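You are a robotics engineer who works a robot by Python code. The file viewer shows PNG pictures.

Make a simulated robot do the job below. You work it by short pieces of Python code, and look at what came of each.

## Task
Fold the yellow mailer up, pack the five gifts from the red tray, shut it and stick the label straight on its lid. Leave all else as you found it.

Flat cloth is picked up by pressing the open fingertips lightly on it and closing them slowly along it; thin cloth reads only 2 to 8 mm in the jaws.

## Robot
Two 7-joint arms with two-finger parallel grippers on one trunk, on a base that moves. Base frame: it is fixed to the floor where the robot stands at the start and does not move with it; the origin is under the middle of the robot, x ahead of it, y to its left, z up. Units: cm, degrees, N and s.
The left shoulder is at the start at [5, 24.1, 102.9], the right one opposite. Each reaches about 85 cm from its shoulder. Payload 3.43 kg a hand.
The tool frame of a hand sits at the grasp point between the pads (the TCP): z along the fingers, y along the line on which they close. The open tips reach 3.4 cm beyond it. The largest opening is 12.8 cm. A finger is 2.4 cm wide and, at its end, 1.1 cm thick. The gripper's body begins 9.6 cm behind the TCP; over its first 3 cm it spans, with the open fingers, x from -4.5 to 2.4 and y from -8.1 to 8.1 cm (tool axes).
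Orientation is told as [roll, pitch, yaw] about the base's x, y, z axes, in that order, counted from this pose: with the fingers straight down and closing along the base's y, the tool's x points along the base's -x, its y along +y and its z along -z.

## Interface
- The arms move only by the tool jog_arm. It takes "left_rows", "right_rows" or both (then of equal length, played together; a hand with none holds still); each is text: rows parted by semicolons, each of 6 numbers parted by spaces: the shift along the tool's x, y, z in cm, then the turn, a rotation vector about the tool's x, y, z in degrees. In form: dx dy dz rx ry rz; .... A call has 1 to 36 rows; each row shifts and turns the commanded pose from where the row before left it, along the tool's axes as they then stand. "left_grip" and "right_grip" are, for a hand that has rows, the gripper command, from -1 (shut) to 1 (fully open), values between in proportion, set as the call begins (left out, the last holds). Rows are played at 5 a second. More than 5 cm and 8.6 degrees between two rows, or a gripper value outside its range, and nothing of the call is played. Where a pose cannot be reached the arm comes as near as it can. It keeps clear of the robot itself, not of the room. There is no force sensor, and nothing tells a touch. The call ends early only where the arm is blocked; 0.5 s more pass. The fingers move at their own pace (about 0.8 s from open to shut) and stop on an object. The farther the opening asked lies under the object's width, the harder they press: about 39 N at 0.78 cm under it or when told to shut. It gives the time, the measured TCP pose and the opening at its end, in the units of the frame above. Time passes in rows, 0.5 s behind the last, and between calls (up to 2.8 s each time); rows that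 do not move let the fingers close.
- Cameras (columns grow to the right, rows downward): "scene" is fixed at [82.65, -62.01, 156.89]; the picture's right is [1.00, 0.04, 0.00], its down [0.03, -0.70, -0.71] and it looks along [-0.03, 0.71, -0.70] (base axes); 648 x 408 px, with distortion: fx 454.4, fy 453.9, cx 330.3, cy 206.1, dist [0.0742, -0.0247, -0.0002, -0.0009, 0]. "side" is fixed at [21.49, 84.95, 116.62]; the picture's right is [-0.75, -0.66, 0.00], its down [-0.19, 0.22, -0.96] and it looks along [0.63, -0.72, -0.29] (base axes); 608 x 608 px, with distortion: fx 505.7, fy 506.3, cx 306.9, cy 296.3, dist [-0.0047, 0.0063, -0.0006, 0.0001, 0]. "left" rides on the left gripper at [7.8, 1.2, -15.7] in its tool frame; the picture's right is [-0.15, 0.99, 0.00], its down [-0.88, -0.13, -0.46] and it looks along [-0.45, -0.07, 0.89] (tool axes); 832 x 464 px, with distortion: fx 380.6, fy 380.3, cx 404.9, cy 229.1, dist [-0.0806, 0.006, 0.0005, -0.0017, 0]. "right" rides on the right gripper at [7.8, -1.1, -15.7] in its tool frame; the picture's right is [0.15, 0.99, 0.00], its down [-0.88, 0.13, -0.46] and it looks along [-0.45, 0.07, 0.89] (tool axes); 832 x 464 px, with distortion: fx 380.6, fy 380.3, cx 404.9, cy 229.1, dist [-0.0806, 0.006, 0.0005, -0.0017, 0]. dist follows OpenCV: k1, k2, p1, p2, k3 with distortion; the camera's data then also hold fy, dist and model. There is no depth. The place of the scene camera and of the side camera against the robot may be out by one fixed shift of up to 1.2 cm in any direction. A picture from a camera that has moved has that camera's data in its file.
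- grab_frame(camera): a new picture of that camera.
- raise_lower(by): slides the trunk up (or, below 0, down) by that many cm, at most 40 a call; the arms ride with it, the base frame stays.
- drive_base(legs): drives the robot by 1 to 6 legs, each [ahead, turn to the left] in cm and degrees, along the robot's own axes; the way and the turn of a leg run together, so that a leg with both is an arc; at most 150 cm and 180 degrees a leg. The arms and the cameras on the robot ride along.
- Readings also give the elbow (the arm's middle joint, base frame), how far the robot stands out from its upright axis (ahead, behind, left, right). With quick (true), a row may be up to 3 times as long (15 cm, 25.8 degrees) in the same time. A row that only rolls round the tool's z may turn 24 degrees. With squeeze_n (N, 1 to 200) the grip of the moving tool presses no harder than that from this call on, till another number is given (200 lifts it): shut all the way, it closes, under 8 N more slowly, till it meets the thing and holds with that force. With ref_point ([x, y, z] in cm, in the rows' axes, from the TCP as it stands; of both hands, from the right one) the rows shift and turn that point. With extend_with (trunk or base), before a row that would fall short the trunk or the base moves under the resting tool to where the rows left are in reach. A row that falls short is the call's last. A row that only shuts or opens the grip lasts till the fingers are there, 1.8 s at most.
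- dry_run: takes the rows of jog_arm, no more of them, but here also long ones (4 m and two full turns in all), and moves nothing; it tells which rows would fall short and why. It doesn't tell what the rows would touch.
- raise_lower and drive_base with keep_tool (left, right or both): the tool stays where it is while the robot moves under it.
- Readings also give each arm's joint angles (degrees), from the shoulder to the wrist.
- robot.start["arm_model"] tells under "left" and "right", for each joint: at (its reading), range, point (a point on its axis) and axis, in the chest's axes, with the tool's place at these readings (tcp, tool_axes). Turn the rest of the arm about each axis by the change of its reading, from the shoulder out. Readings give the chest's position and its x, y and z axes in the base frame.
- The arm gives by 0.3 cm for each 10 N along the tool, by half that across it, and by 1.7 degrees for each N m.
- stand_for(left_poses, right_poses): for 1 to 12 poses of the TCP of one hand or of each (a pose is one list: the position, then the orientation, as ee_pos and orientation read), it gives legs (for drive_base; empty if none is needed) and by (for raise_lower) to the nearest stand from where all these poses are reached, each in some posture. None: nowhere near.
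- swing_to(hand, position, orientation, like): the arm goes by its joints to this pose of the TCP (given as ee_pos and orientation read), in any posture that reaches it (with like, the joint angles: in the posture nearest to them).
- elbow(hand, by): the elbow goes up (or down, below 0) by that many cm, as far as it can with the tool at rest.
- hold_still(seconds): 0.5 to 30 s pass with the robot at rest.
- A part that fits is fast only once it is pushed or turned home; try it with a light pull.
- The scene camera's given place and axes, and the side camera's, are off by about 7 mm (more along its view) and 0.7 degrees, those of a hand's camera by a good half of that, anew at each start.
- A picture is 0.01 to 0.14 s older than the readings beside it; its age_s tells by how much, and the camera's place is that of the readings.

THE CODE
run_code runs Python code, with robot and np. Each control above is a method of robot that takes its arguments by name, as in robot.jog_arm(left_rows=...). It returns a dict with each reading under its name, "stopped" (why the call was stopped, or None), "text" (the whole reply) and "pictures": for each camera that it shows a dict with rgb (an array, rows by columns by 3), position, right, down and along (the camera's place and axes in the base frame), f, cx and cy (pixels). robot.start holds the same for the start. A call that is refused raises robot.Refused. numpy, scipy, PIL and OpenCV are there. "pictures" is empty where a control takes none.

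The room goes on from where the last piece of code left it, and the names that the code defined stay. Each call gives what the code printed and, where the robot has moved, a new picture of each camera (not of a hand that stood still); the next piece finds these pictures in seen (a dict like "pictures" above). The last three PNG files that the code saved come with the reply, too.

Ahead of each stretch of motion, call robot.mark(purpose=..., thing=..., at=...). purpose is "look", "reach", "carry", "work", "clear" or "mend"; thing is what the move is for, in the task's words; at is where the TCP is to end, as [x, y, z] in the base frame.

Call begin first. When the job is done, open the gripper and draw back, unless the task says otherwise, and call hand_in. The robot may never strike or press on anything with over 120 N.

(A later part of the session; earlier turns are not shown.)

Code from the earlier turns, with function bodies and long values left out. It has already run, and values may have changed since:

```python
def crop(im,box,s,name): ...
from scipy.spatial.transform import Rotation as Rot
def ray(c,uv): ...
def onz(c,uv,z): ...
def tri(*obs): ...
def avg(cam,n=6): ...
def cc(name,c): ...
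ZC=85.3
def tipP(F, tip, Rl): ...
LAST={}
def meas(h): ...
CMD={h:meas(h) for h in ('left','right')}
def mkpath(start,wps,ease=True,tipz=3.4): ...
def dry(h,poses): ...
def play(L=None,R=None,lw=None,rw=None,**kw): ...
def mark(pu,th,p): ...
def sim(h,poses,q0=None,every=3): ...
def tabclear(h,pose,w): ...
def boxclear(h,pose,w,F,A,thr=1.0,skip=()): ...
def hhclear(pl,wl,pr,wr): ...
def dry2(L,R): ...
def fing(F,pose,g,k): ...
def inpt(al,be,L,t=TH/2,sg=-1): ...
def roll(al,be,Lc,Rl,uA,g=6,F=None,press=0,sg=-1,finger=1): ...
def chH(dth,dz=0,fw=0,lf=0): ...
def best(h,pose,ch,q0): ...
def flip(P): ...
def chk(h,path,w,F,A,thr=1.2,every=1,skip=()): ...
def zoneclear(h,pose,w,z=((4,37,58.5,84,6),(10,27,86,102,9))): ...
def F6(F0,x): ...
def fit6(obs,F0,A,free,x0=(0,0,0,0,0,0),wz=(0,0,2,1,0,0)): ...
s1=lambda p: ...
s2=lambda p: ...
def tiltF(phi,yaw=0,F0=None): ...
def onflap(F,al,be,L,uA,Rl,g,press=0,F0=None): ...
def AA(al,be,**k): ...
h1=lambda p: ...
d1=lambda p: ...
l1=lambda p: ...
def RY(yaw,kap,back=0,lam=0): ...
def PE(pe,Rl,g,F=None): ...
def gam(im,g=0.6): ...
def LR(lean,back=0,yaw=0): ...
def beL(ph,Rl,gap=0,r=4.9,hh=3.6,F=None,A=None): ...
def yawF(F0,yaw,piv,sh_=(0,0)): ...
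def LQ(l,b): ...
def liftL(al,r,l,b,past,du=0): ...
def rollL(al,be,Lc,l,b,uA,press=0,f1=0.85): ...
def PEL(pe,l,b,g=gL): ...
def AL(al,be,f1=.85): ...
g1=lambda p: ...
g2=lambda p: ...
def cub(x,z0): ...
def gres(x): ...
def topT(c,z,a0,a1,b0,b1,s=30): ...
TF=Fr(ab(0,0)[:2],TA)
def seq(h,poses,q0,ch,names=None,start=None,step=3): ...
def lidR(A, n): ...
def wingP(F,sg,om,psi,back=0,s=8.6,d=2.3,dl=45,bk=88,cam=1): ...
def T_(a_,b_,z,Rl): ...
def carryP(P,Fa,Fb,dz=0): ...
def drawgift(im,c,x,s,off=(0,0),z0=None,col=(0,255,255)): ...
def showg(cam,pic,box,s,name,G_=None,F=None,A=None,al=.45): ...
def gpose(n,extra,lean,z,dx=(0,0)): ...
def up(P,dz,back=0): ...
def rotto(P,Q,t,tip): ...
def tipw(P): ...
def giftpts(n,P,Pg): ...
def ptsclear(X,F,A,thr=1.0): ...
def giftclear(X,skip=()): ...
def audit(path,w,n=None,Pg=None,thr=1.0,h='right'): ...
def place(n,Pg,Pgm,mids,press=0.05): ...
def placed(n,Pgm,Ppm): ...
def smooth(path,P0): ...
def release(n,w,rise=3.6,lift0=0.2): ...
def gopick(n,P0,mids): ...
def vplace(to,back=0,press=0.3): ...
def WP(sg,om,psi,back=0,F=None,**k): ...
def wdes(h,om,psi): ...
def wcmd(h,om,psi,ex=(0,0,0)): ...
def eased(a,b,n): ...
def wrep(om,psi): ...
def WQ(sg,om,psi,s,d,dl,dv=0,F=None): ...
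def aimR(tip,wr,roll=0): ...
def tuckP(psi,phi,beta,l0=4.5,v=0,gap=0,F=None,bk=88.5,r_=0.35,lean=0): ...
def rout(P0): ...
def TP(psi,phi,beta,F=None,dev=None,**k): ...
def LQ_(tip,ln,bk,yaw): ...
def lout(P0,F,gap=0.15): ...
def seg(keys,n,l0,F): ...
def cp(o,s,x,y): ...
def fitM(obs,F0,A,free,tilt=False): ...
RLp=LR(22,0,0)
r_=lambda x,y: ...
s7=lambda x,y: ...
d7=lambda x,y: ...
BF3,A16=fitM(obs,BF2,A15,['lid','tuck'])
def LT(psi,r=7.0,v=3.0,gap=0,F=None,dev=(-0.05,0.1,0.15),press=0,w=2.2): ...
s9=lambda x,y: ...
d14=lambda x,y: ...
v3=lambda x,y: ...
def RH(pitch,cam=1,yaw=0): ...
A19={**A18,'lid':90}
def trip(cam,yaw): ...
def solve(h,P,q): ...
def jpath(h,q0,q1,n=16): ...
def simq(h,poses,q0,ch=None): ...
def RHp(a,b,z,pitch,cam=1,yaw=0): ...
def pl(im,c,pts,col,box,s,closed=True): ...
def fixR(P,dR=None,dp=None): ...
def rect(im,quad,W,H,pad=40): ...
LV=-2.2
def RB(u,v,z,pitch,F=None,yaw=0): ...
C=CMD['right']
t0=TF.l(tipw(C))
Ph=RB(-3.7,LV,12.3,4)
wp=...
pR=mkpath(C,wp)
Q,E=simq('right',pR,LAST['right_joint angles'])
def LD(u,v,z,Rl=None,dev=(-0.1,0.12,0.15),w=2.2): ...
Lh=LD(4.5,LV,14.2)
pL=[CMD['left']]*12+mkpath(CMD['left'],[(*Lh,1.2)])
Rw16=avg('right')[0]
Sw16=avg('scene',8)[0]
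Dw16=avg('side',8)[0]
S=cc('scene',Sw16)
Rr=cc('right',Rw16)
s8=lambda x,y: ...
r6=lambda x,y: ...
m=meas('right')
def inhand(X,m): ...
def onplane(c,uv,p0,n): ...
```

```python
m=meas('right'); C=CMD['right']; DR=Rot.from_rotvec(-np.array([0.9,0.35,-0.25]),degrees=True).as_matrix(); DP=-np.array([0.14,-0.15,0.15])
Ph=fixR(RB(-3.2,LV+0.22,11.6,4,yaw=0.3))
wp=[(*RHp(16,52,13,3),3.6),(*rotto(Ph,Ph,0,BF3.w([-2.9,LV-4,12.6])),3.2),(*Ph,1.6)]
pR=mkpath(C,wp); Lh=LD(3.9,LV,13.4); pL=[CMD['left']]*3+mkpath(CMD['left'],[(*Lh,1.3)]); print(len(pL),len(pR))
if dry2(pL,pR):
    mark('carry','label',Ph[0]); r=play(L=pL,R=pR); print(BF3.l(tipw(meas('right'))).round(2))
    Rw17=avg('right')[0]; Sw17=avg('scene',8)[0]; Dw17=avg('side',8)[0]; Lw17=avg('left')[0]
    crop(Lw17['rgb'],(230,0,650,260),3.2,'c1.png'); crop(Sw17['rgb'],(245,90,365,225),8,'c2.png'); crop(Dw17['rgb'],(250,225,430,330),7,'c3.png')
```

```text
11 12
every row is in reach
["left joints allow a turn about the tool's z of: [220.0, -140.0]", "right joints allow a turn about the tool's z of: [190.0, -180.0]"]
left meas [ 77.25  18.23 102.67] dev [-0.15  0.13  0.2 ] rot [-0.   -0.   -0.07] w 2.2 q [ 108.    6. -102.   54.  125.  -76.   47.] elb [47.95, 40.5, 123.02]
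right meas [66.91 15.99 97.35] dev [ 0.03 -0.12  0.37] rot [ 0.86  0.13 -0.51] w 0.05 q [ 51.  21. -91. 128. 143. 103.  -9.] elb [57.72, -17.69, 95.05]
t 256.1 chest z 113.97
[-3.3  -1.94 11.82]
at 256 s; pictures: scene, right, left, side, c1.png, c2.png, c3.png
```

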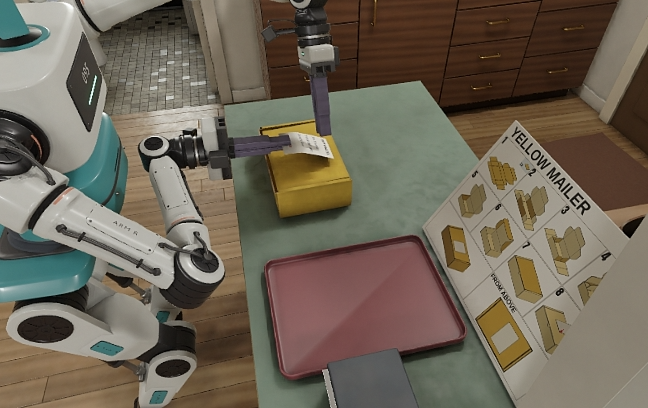

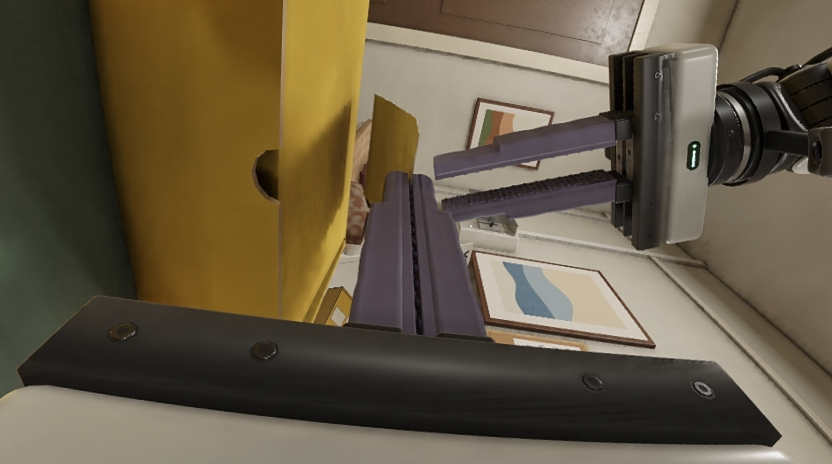

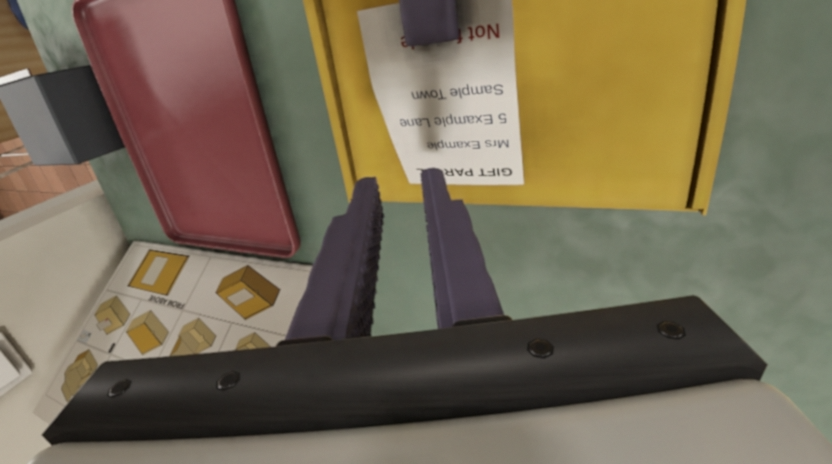

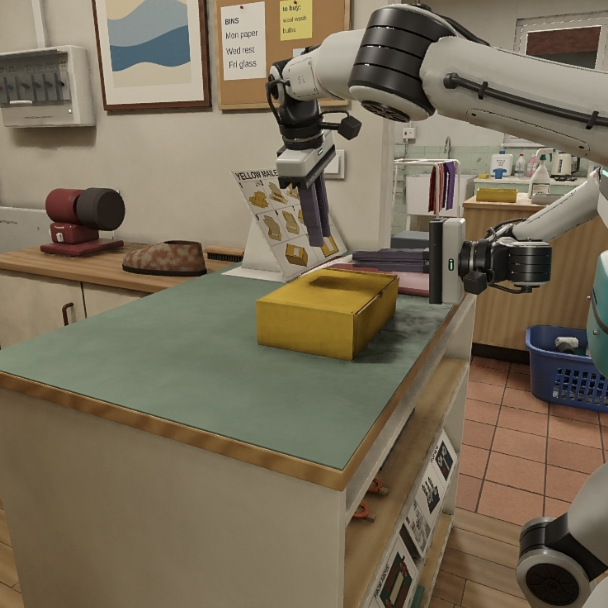

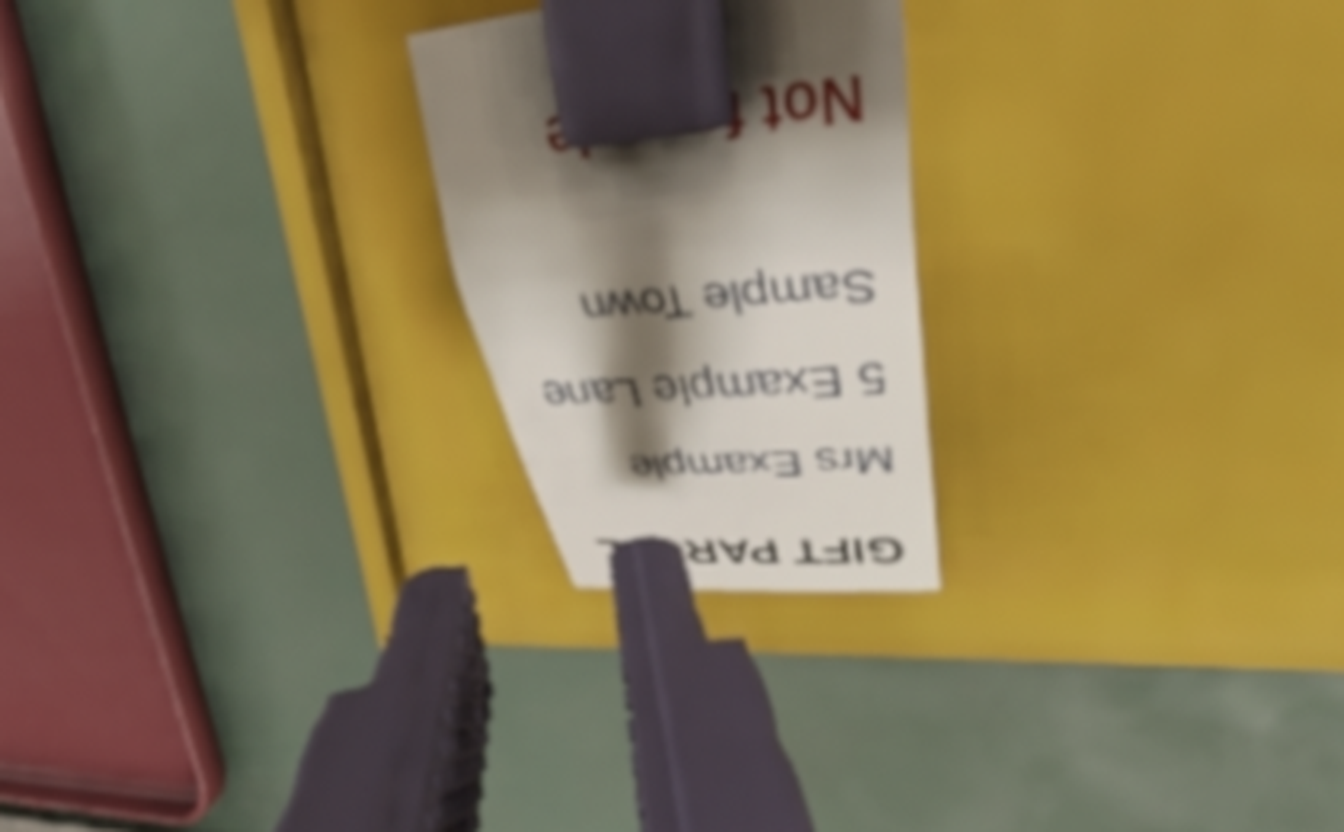

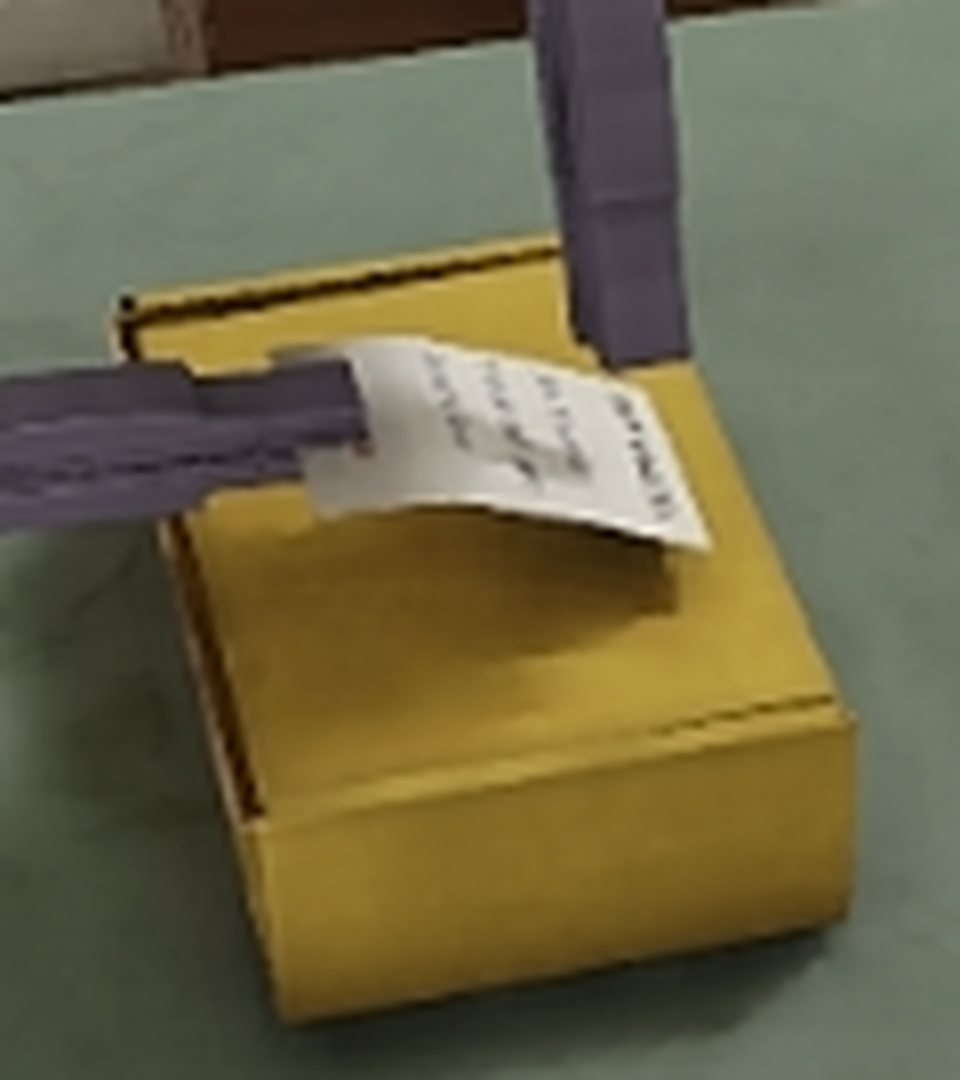

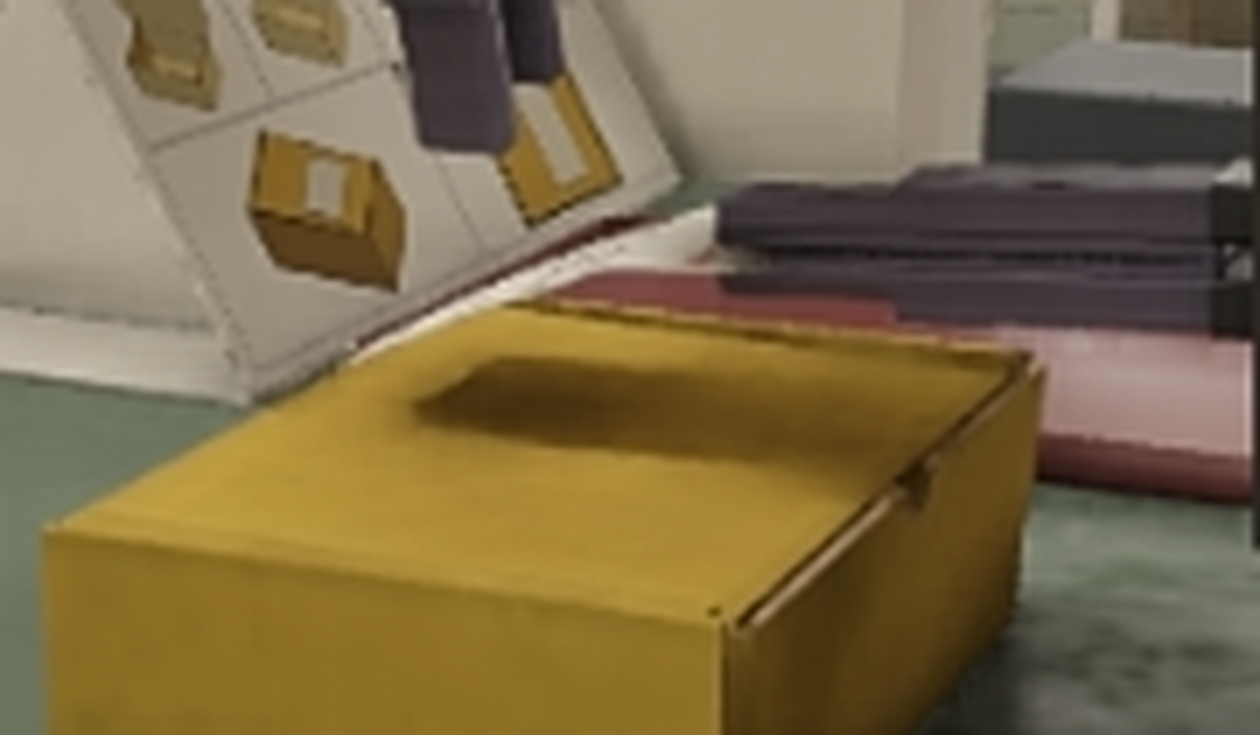

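```python
S=cc('scene',Sw17); Lc=cc('left',Lw17); Rr=cc('right',Rw17); s8=lambda x,y:cp((245,90),8,x,y); l3=lambda x,y:cp((230,0),3.2,x,y)
for n,o in (('far-left',[(S,s8(640,388)),(Lc,l3(941,591)),(Rr,np.array([374.8,94.]))]),('far-right',[(S,s8(713,550)),(Lc,l3(574,588))]),('near-right',[(S,s8(320,519)),(Lc,l3(408,36))])):
    X,e=tri(*o); print(n,BF3.l(X).round(2),round(e,2))
print('far edge at z 8.7',[BF3.l(onz(Lc,l3(*p),ZC+8.7)).round(2) for p in ((574,588),(941,591))])
print('lid back edge',[BF3.l(onz(Lc,p,ZC+7.2)).round(2) for p in (l3(500,648),l3(900,657),l3(1300,669),np.array([690,210.]))])
print('right wall outer edge',[BF3.l(onz(Lc,p,ZC+7.35)).round(2) for p in (l3(232,0),l3(303,325),l3(376,640))])
print('left wall outer edge',[BF3.l(onz(Lc,p,ZC+7.35)).round(2) for p in (np.array([746,0.]),np.array([707,213.]))])
print('scene right wall top',[BF3.l(onz(S,s8(*p),ZC+7.35)).round(2) for p in ((262,822),(858,714))],'left wall',[BF3.l(onz(S,s8(*p),ZC+7.35)).round(2) for p in ((140,297),(555,231))])
m=meas('right'); print('hand yaw/pitch/roll in box', np.degrees(np.arctan2(*(BF3.R.T@m[1][:,2])[[1,0]])).round(2), np.degrees(np.arcsin(-m[1][2,2])).round(2), np.degrees(np.arcsin(m[1][2,0])).round(2))
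```

```text
far-left [5.48 1.58 8.79] 0.05
far-right [ 5.57 -6.06  8.76] 0.08
near-right [-5.08 -6.01 11.91] 0.1
far edge at z 8.7 [array([ 5.52, -6.08,  8.7 ]), array([5.51, 1.54, 8.7 ])]
lid back edge [array([ 7.71, -8.93,  7.2 ]), array([7.65, 0.52, 7.2 ]), array([7.64, 8.18, 7.2 ]), array([ 7.59, 11.16,  7.2 ])]
right wall outer edge [array([ -6.85, -12.2 ,   7.35]), array([ -0.26, -12.27,   7.35]), array([  7.5 , -12.28,   7.35])]
left wall outer edge [array([-3.54, 12.  ,  7.35]), array([ 7.68, 12.05,  7.35])]
scene right wall top [array([ -7.97, -12.23,   7.35]), array([  8.06, -12.02,   7.35])] left wall [array([-7.56, 11.87,  7.35]), array([ 5.39, 12.21,  7.35])]
hand yaw/pitch/roll in box 0.03 3.8 -0.1
at 256 s; pictures: none, as the robot has not moved
```

```python
m=meas('right'); C=CMD['right']; DR=C[1]@m[1].T; DP=tipw(C)-tipw(m); V_=-1.94; Y_=0.48
pR=mkpath(C,[(*fixR(RB(-3.02,V_,10.3,4,yaw=Y_)),0.9,3),(*fixR(RB(-3.45,V_,9.3,9,yaw=Y_)),0.7,3),(*fixR(RB(-3.72,V_,8.45,13,yaw=Y_)),0.6,3)])
Pm_=RB(-3.72,V_,8.45,13,yaw=Y_); print(len(pR),boxclear('right',Pm_,0.05,BF3,{**A19,'lid':91.5,'front':85},1.2),tabclear('right',Pm_,0.05))
L1=LD(3.9,LV,8.3,dev=(-0.13,0.13,0.2)); pL=[CMD['left']]*2+mkpath(CMD['left'],[(*L1,1.0)]); print(len(pL),hhclear(L1,2.2,Pm_,0.05))
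if dry2(pL,pR):
    mark('carry','label',pR[-1][0]); r=play(L=pL,R=pR); print(BF3.l(tipw(meas('right'))).round(2),BF3.l(tipw(meas('left'))).round(2))
    Rw18=avg('right')[0]; Sw18=avg('scene',8)[0]; Dw18=avg('side',8)[0]; Lw18=avg('left')[0]
    crop(gam(Rw18['rgb'],0.75),(310,40,480,260),5,'c1.png'); crop(Sw18['rgb'],(245,100,365,225),8,'c2.png'); crop(Dw18['rgb'],(250,225,430,330),7,'c3.png')
```

```text
6 {'front': (0.6, 'finm'), 'lid': (0.1, 'tipm'), 'tuck': (0.9, 'finm')} (5.6, 'body')
9 (6.3, 'tipp', 'tipp')
every row is in reach
["left joints allow a turn about the tool's z of: [220.0, -140.0]", "right joints allow a turn about the tool's z of: [120.0, -170.0]"]
left meas [77.29 18.29 97.53] dev [-0.14  0.2   0.21] rot [ 0.03 -0.1  -0.07] w 2.2 q [ 103.    7. -104.   58.  122.  -70.   47.] elb [48.94, 41.26, 120.33]
right meas [66.74 16.09 94.7 ] dev [0.18 0.09 0.55] rot [ 0.83  0.22 -0.26] w 0.05 q [ 39.  20. -79. 128. 147.  98. -19.] elb [53.85, -18.06, 91.23]
t 258.3 chest z 114.0
[-3.51 -1.76  8.63] [ 3.92 -4.03  9.08]
at 258 s; pictures: scene, right, left, side, c1.png, c2.png, c3.png
```

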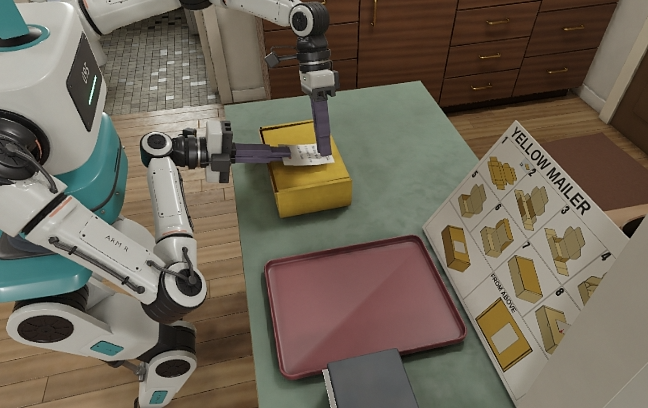

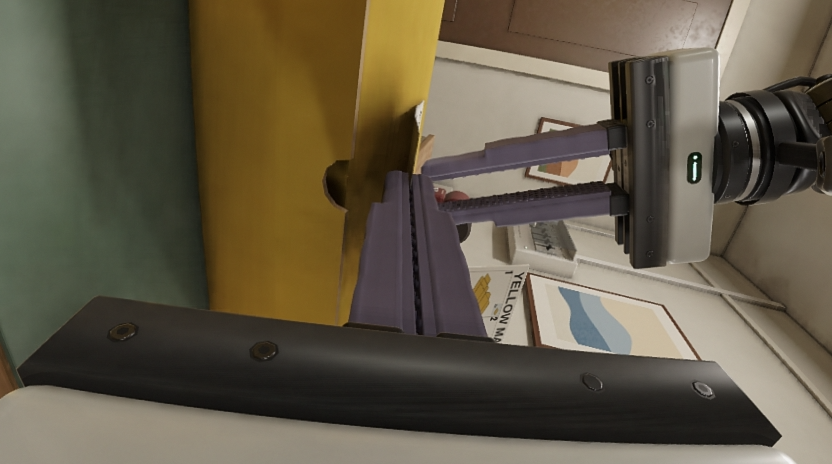

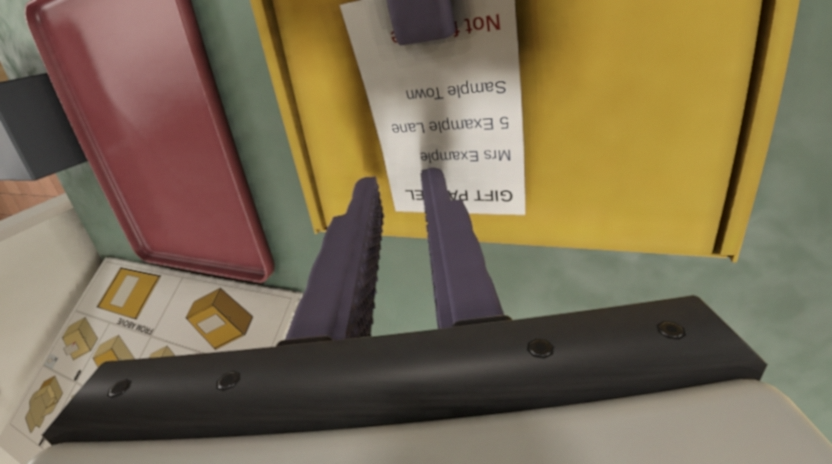

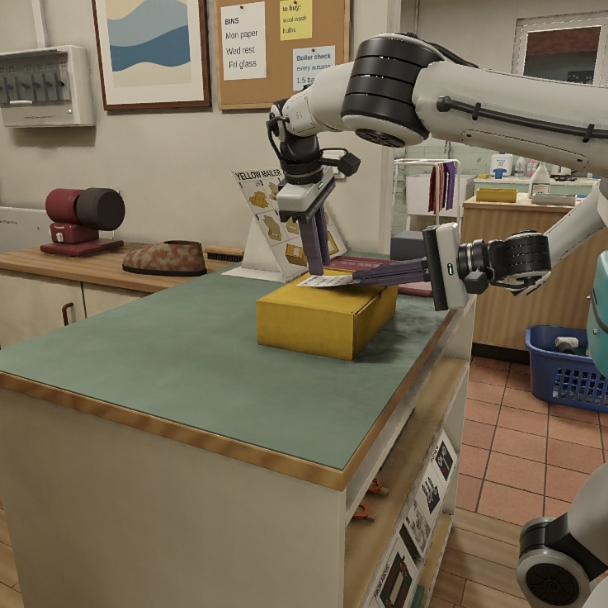

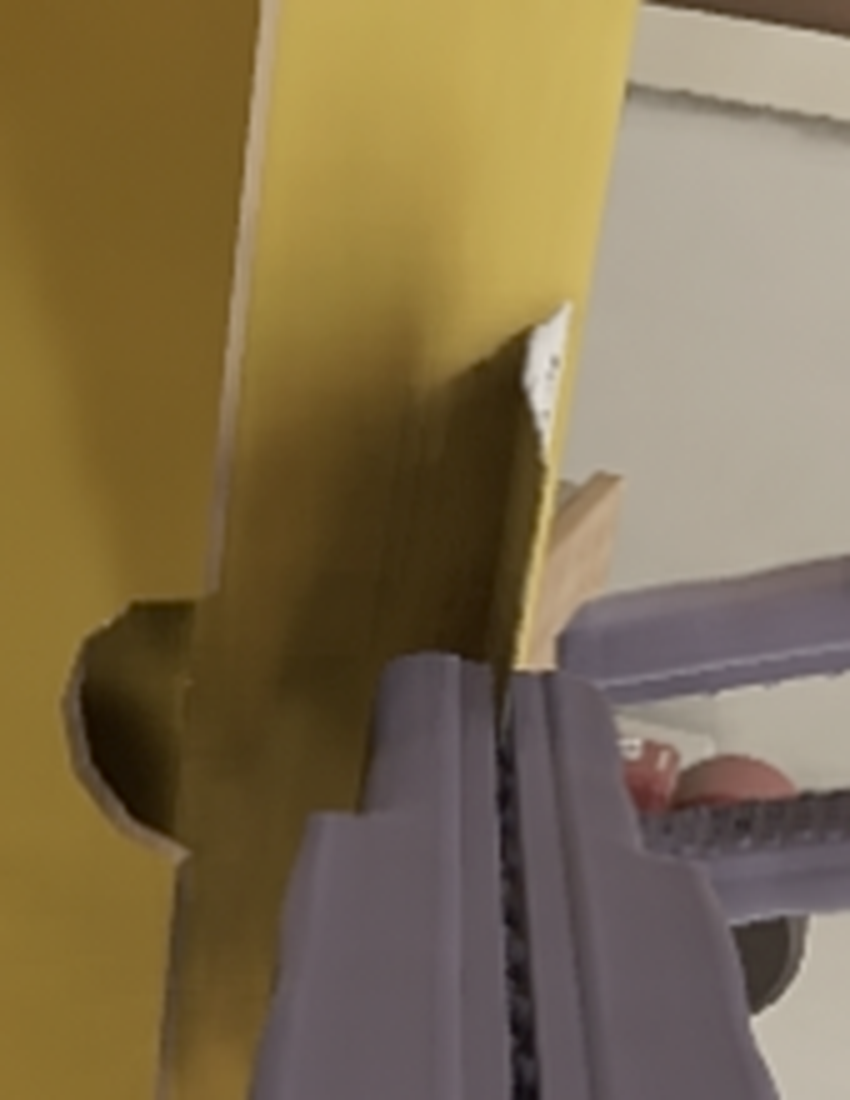

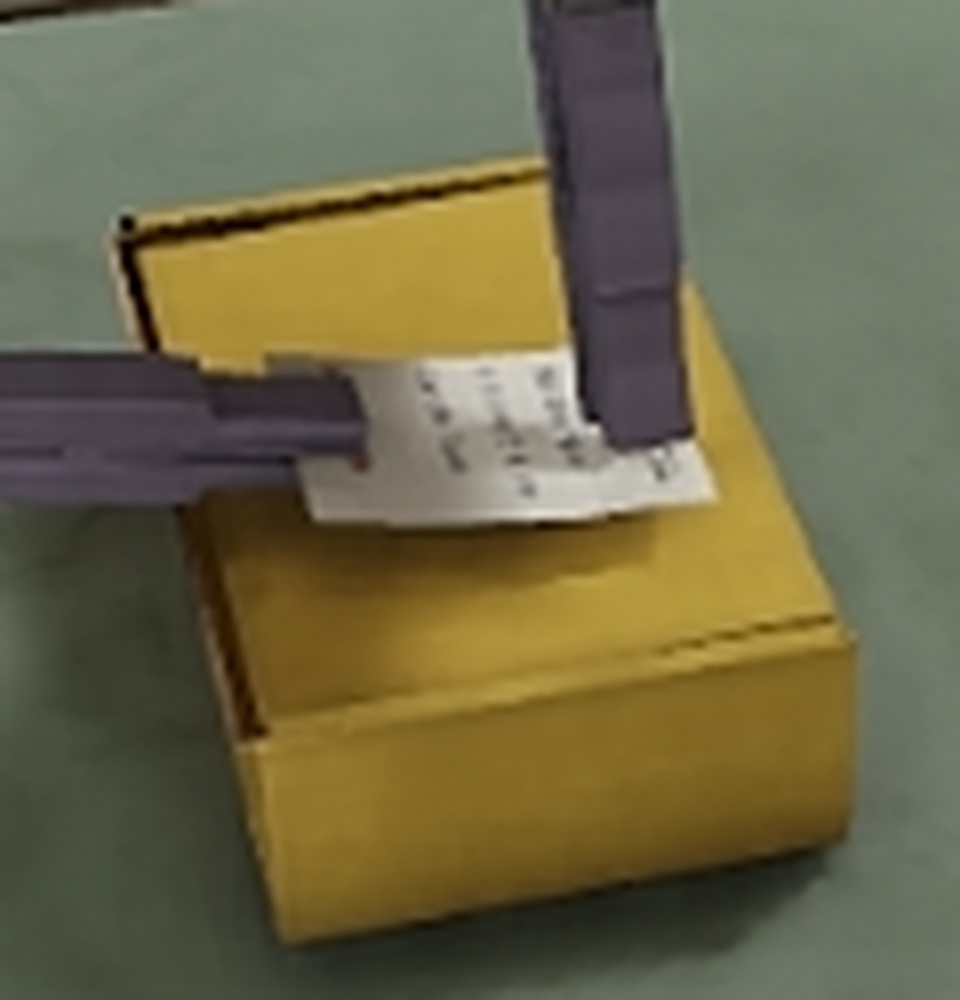

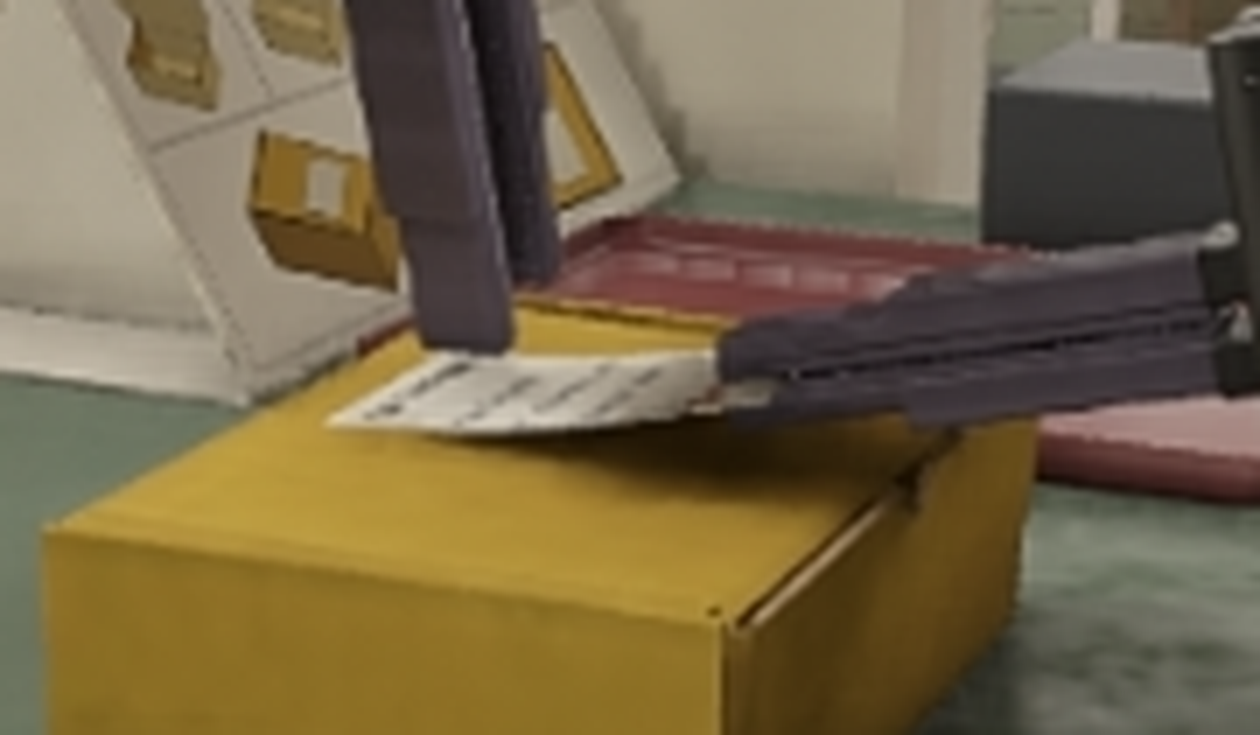

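```python
def edgepts(pic,p0,p1,n=14,hw=4,chan=None):
    """sub-pixel edge points between two rough pixels"""
    from scipy.ndimage import map_coordinates
    im=pic['rgb'].astype(float); g=im[...,2] if chan is None else im@np.array(chan,float); p0=np.array(p0,float); p1=np.array(p1,float); d=(p1-p0)/np.linalg.norm(p1-p0); nr=np.array([-d[1],d[0]]); s=np.arange(-hw,hw+.01,.25); out=[]
    for t in np.linspace(0,1,n):
        c=p0+(p1-p0)*t; q=c+s[:,None]*nr; v=np.mean([map_coordinates(g,[(q+k*d)[:,1],(q+k*d)[:,0]],order=1) for k in (-1,0,1)],0); w=np.abs(np.gradient(v)); w=np.maximum(w-0.4*w.max(),0); out.append(c+nr*(w@s)/w.sum())
    return np.array(out)
def edgeB(cam,pic,p0,p1,z,name,chan=None,hw=4):
    X=BF3.l(onz(cc(cam,pic),edgepts(pic,p0,p1,chan=chan,hw=hw),ZC+z)); c=X.mean(0); d=np.linalg.svd(X[:,:2]-c[:2])[2][0]; a=(np.degrees(np.arctan2(d[1],d[0]))+45)%90-45
    print(name,'mid',c[:2].round(2),'angle',a.round(2),'len',np.linalg.norm(X[0]-X[-1]).round(1),'rms',np.std((X[:,:2]-c[:2])@[-d[1],d[0]]).round(3)); return c,a
edgeB('left',Lw18,(474,213),(520,214),7.2,'label far edge'); edgeB('left',Lw18,(523,150),(525,208),7.17,'label left edge'); edgeB('left',Lw18,(384,160),(393,205),7.17,'label right edge')
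edgeB('left',Lw18,(490,243),(705,256),7.25,'lid back edge',chan=(1,0,-1)); edgeB('left',Lw18,(252,10),(312,222),7.35,'right wall',chan=(1,0,-1)); edgeB('left',Lw18,(795,10),(742,245),7.35,'left wall',chan=(1,0,-1));
```

```text
label far edge mid [5.84 0.5 ] angle 0.75 len 2.5 rms 0.005
label left edge mid [3.82 1.96] angle 1.11 len 3.2 rms 0.004
label right edge mid [ 4.08 -5.75] angle 2.66 len 2.8 rms 0.003
lid back edge mid [7.63 5.6 ] angle 0.13 len 10.6 rms 0.004
right wall mid [ -0.04 -12.08] angle 0.16 len 13.1 rms 0.004
left wall mid [ 1.52 12.04] angle 0.24 len 9.9 rms 0.011
at 258 s; pictures: none, as the robot has not moved
```

```python
DL=(-0.13,0.18,0.2)
pL=[LD(3.9,LV,z,dev=DL) for z in (7.7,7.2,6.95,6.8)]
mark('work','label',pL[-1][0]); r=play(L=pL); print('left corner z',BF3.l(tipw(meas('left'))+meas('left')[1]@[0,2.05,0]).round(2))
C=CMD['right']; C1=up(C,0.15); C2=up(C,0.25,3.2); C3=up(C,1.2,6.0)
pR=[C,C,C1]+mkpath(C1,[(*C2,1.0),(*C3,1.8)])
print(boxclear('right',(meas('right')[0]+[0,0,0.15],C[1]),1.1,BF3,{**A19,'lid':91.5,'front':85},1.2))
rr=dry('right',pR)
if rr['text'].startswith('every'):
    mark('clear','label',pR[-1][0]); r=play(R=pR,rw=1.1)
    Rw19=avg('right')[0]; Sw19=avg('scene',8)[0]; Dw19=avg('side',8)[0]; Lw19=avg('left')[0]
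    crop(gam(Rw19['rgb'],0.75),(310,40,480,260),5,'c1.png'); crop(Sw19['rgb'],(245,100,365,225),8,'c2.png'); crop(Dw19['rgb'],(250,225,430,330),7,'c3.png')
```

```text
["left joints allow a turn about the tool's z of: [220.0, -140.0]"]
left meas [77.27 17.95 96.44] dev [-0.16 -0.09  0.62] rot [-0.04 -0.22 -0.17] w 2.21 q [ 102.    7. -104.   58.  121.  -69.   47.] elb [48.78, 41.47, 119.93]
right meas [66.77 16.09 94.71] dev [0.21 0.09 0.56] rot [ 0.86  0.13 -0.26] w 0.05 q [ 39.  20. -79. 128. 147.  97. -18.] elb [53.93, -18.12, 91.24]
t 259.2 chest z 113.86
left corner z [ 3.81 -2.46  7.22]
{'front': (0.4, 'finm'), 'lid': (0.0, 'tipm'), 'tuck': (0.7, 'finm')}
every row is in reach
["right joints allow a turn about the tool's z of: [10.0, -150.0]"]
left meas [77.26 17.95 96.43] dev [-0.17 -0.09  0.61] rot [ 0.09 -0.29  0.03] w 2.2 q [ 102.    7. -104.   58.  121.  -69.   47.] elb [48.7, 41.64, 119.88]
right meas [61.04 14.08 97.28] dev [ 0.05 -0.14  0.57] rot [ 0.96  0.16 -0.26] w 1.11 q [ 24.  14. -74. 138. 133. 100. -35.] elb [46.84, -17.26, 86.19]
t 262.5 chest z 113.83
at 263 s; pictures: scene, right, left, side, c1.png, c2.png, c3.png
```

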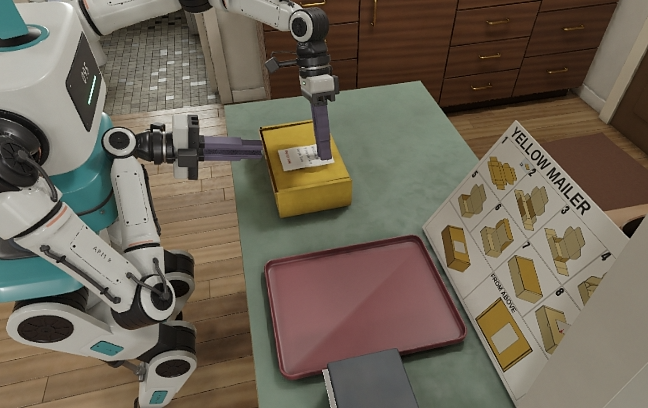

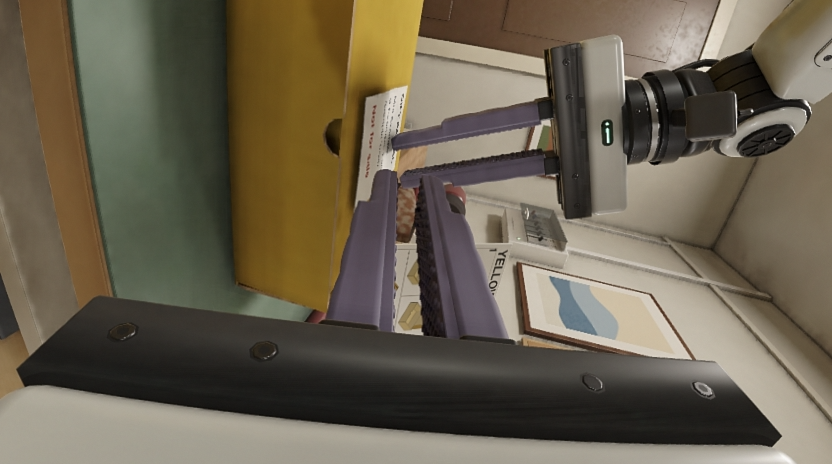

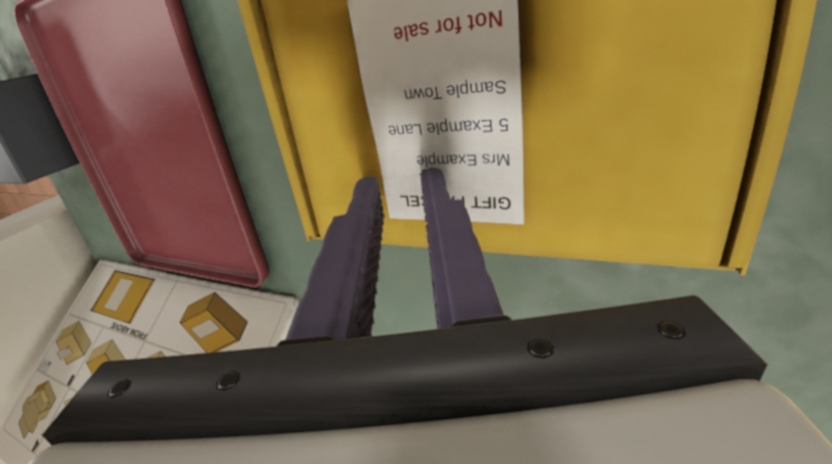

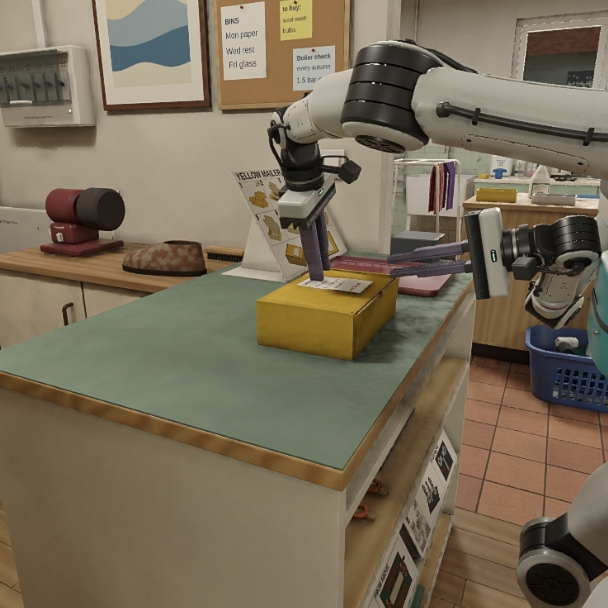

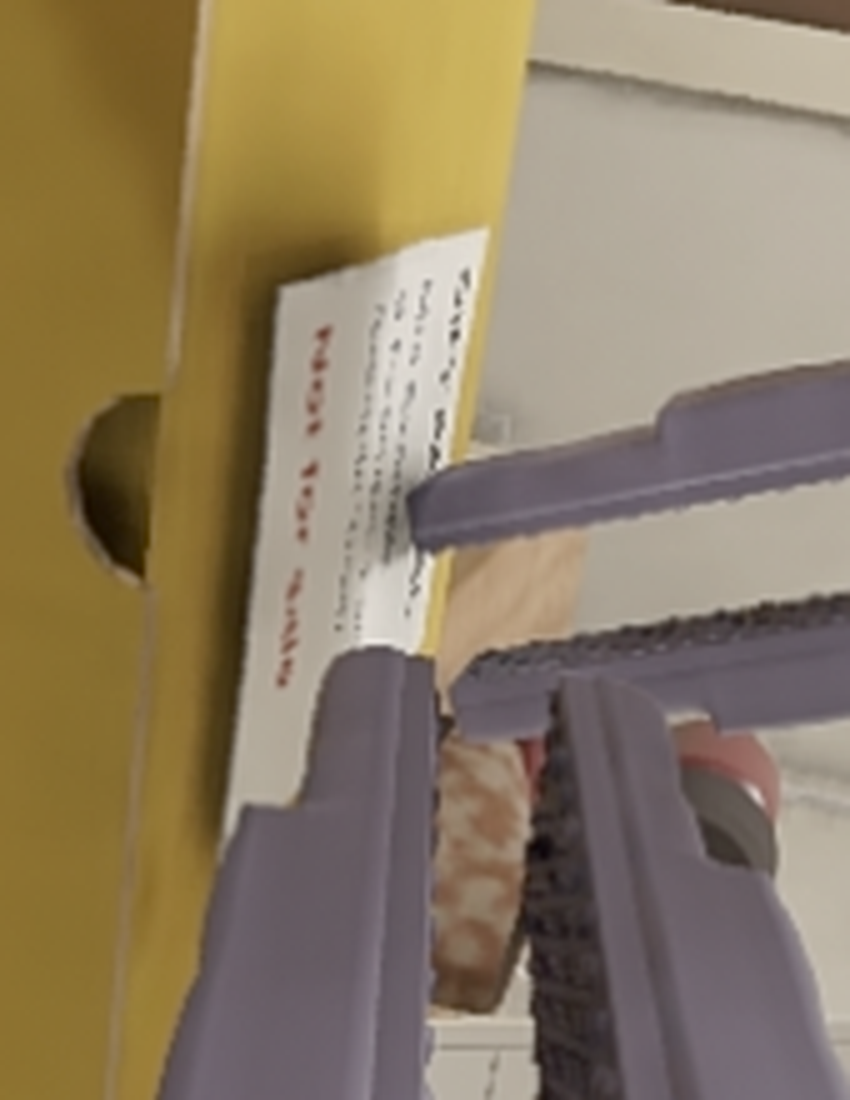

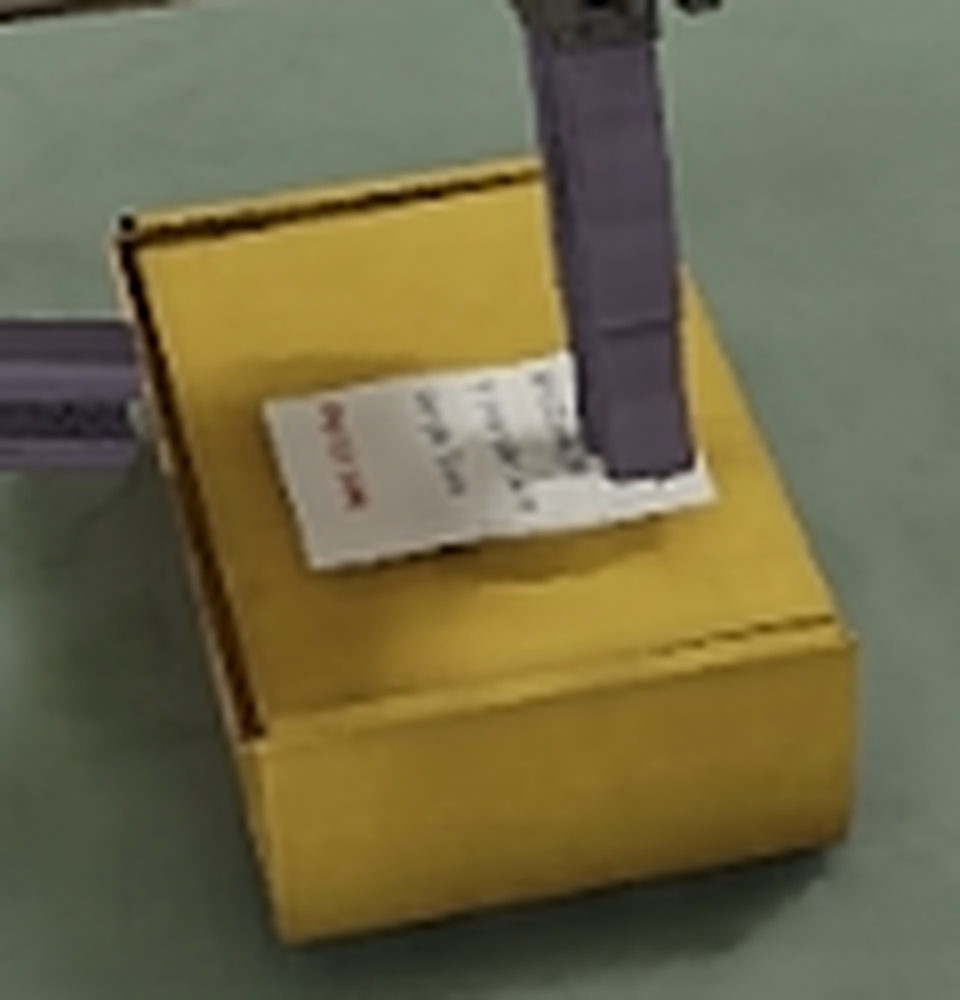

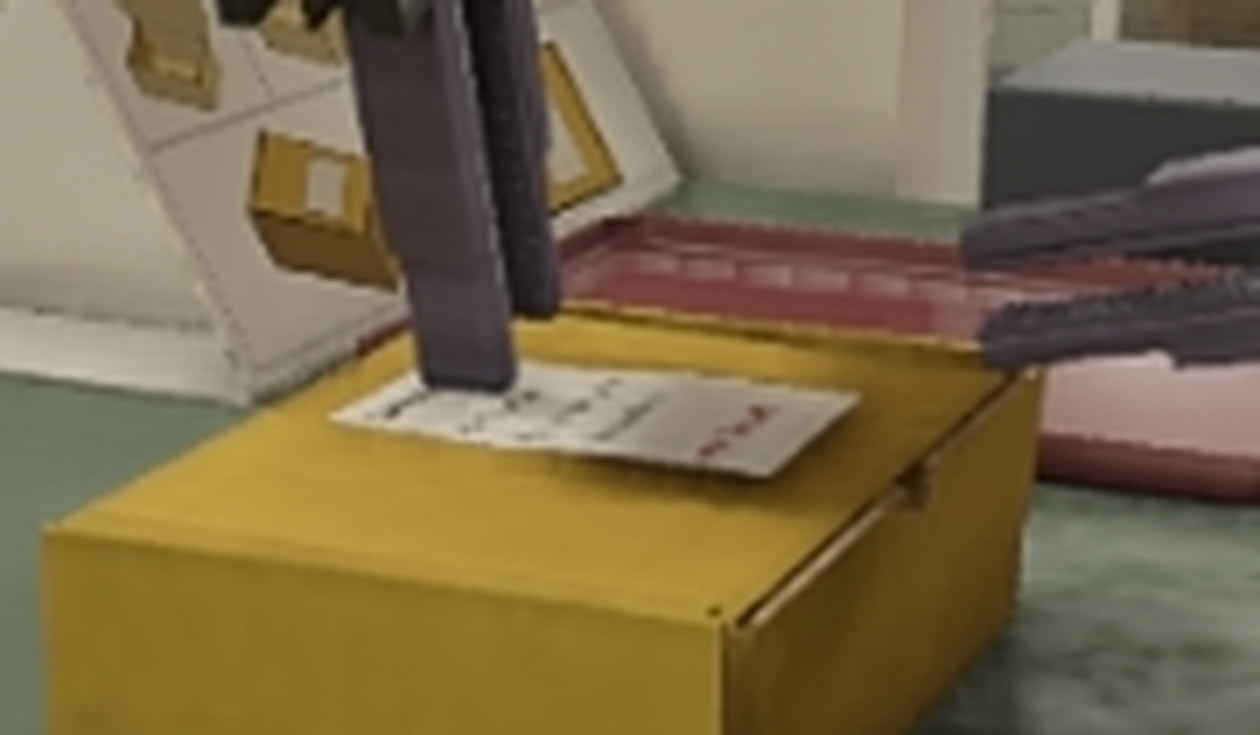

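```python
V2=LV+0.3
pts=[(3.7,LV,7.6),(2.4,V2,8.2),(0.7,V2,8.0),(0.1,V2,7.3),(0.1,V2,6.9),(0.1,V2,6.7),(0.1,V2,6.7),(0.1,V2,6.7),
     (-0.1,V2,7.5),(-1.4,V2,8.2),(-3.1,V2,8.0),(-3.7,V2,7.25),(-3.7,V2,6.8),(-3.7,V2,6.58),(-3.7,V2,6.58)]
pL=[LD(*p,dev=DL) for p in pts]; print(min(hhclear(P,2.2,meas('right'),1.1)[0] for P in pL))
rr=dry('left',pL)
if rr['text'].startswith('every'):
    mark('work','label',pL[-1][0]); r=play(L=pL); print('left corner',BF3.l(tipw(meas('left'))+meas('left')[1]@[0,2.05,0]).round(2))
    Rw20=avg('right')[0]; Sw20=avg('scene',8)[0]; Dw20=avg('side',8)[0]; Lw20=avg('left')[0]
    crop(gam(Rw20['rgb'],0.75),(310,40,480,260),5,'c1.png'); crop(Sw20['rgb'],(245,100,365,225),8,'c2.png'); crop(Dw20['rgb'],(250,225,430,330),7,'c3.png')
```

```text
4.3
every row is in reach
["left joints allow a turn about the tool's z of: [240.0, -130.0]"]
left meas [70.05 16.18 96.26] dev [-0.02  0.06  0.66] rot [-0.01 -0.32  0.13] w 2.2 q [ 107.   15. -107.   84.  118.  -60.   62.] elb [45.95, 45.29, 122.38]
right meas [61.04 14.1  97.29] dev [ 0.05 -0.12  0.58] rot [ 0.83  0.23 -0.16] w 1.11 q [ 24.  14. -74. 138. 133. 100. -35.] elb [46.73, -16.95, 86.0]
t 265.6 chest z 113.9
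left corner [-3.61 -2.05  7.04]
at 266 s; pictures: scene, left, side, c1.png, c2.png, c3.png
```

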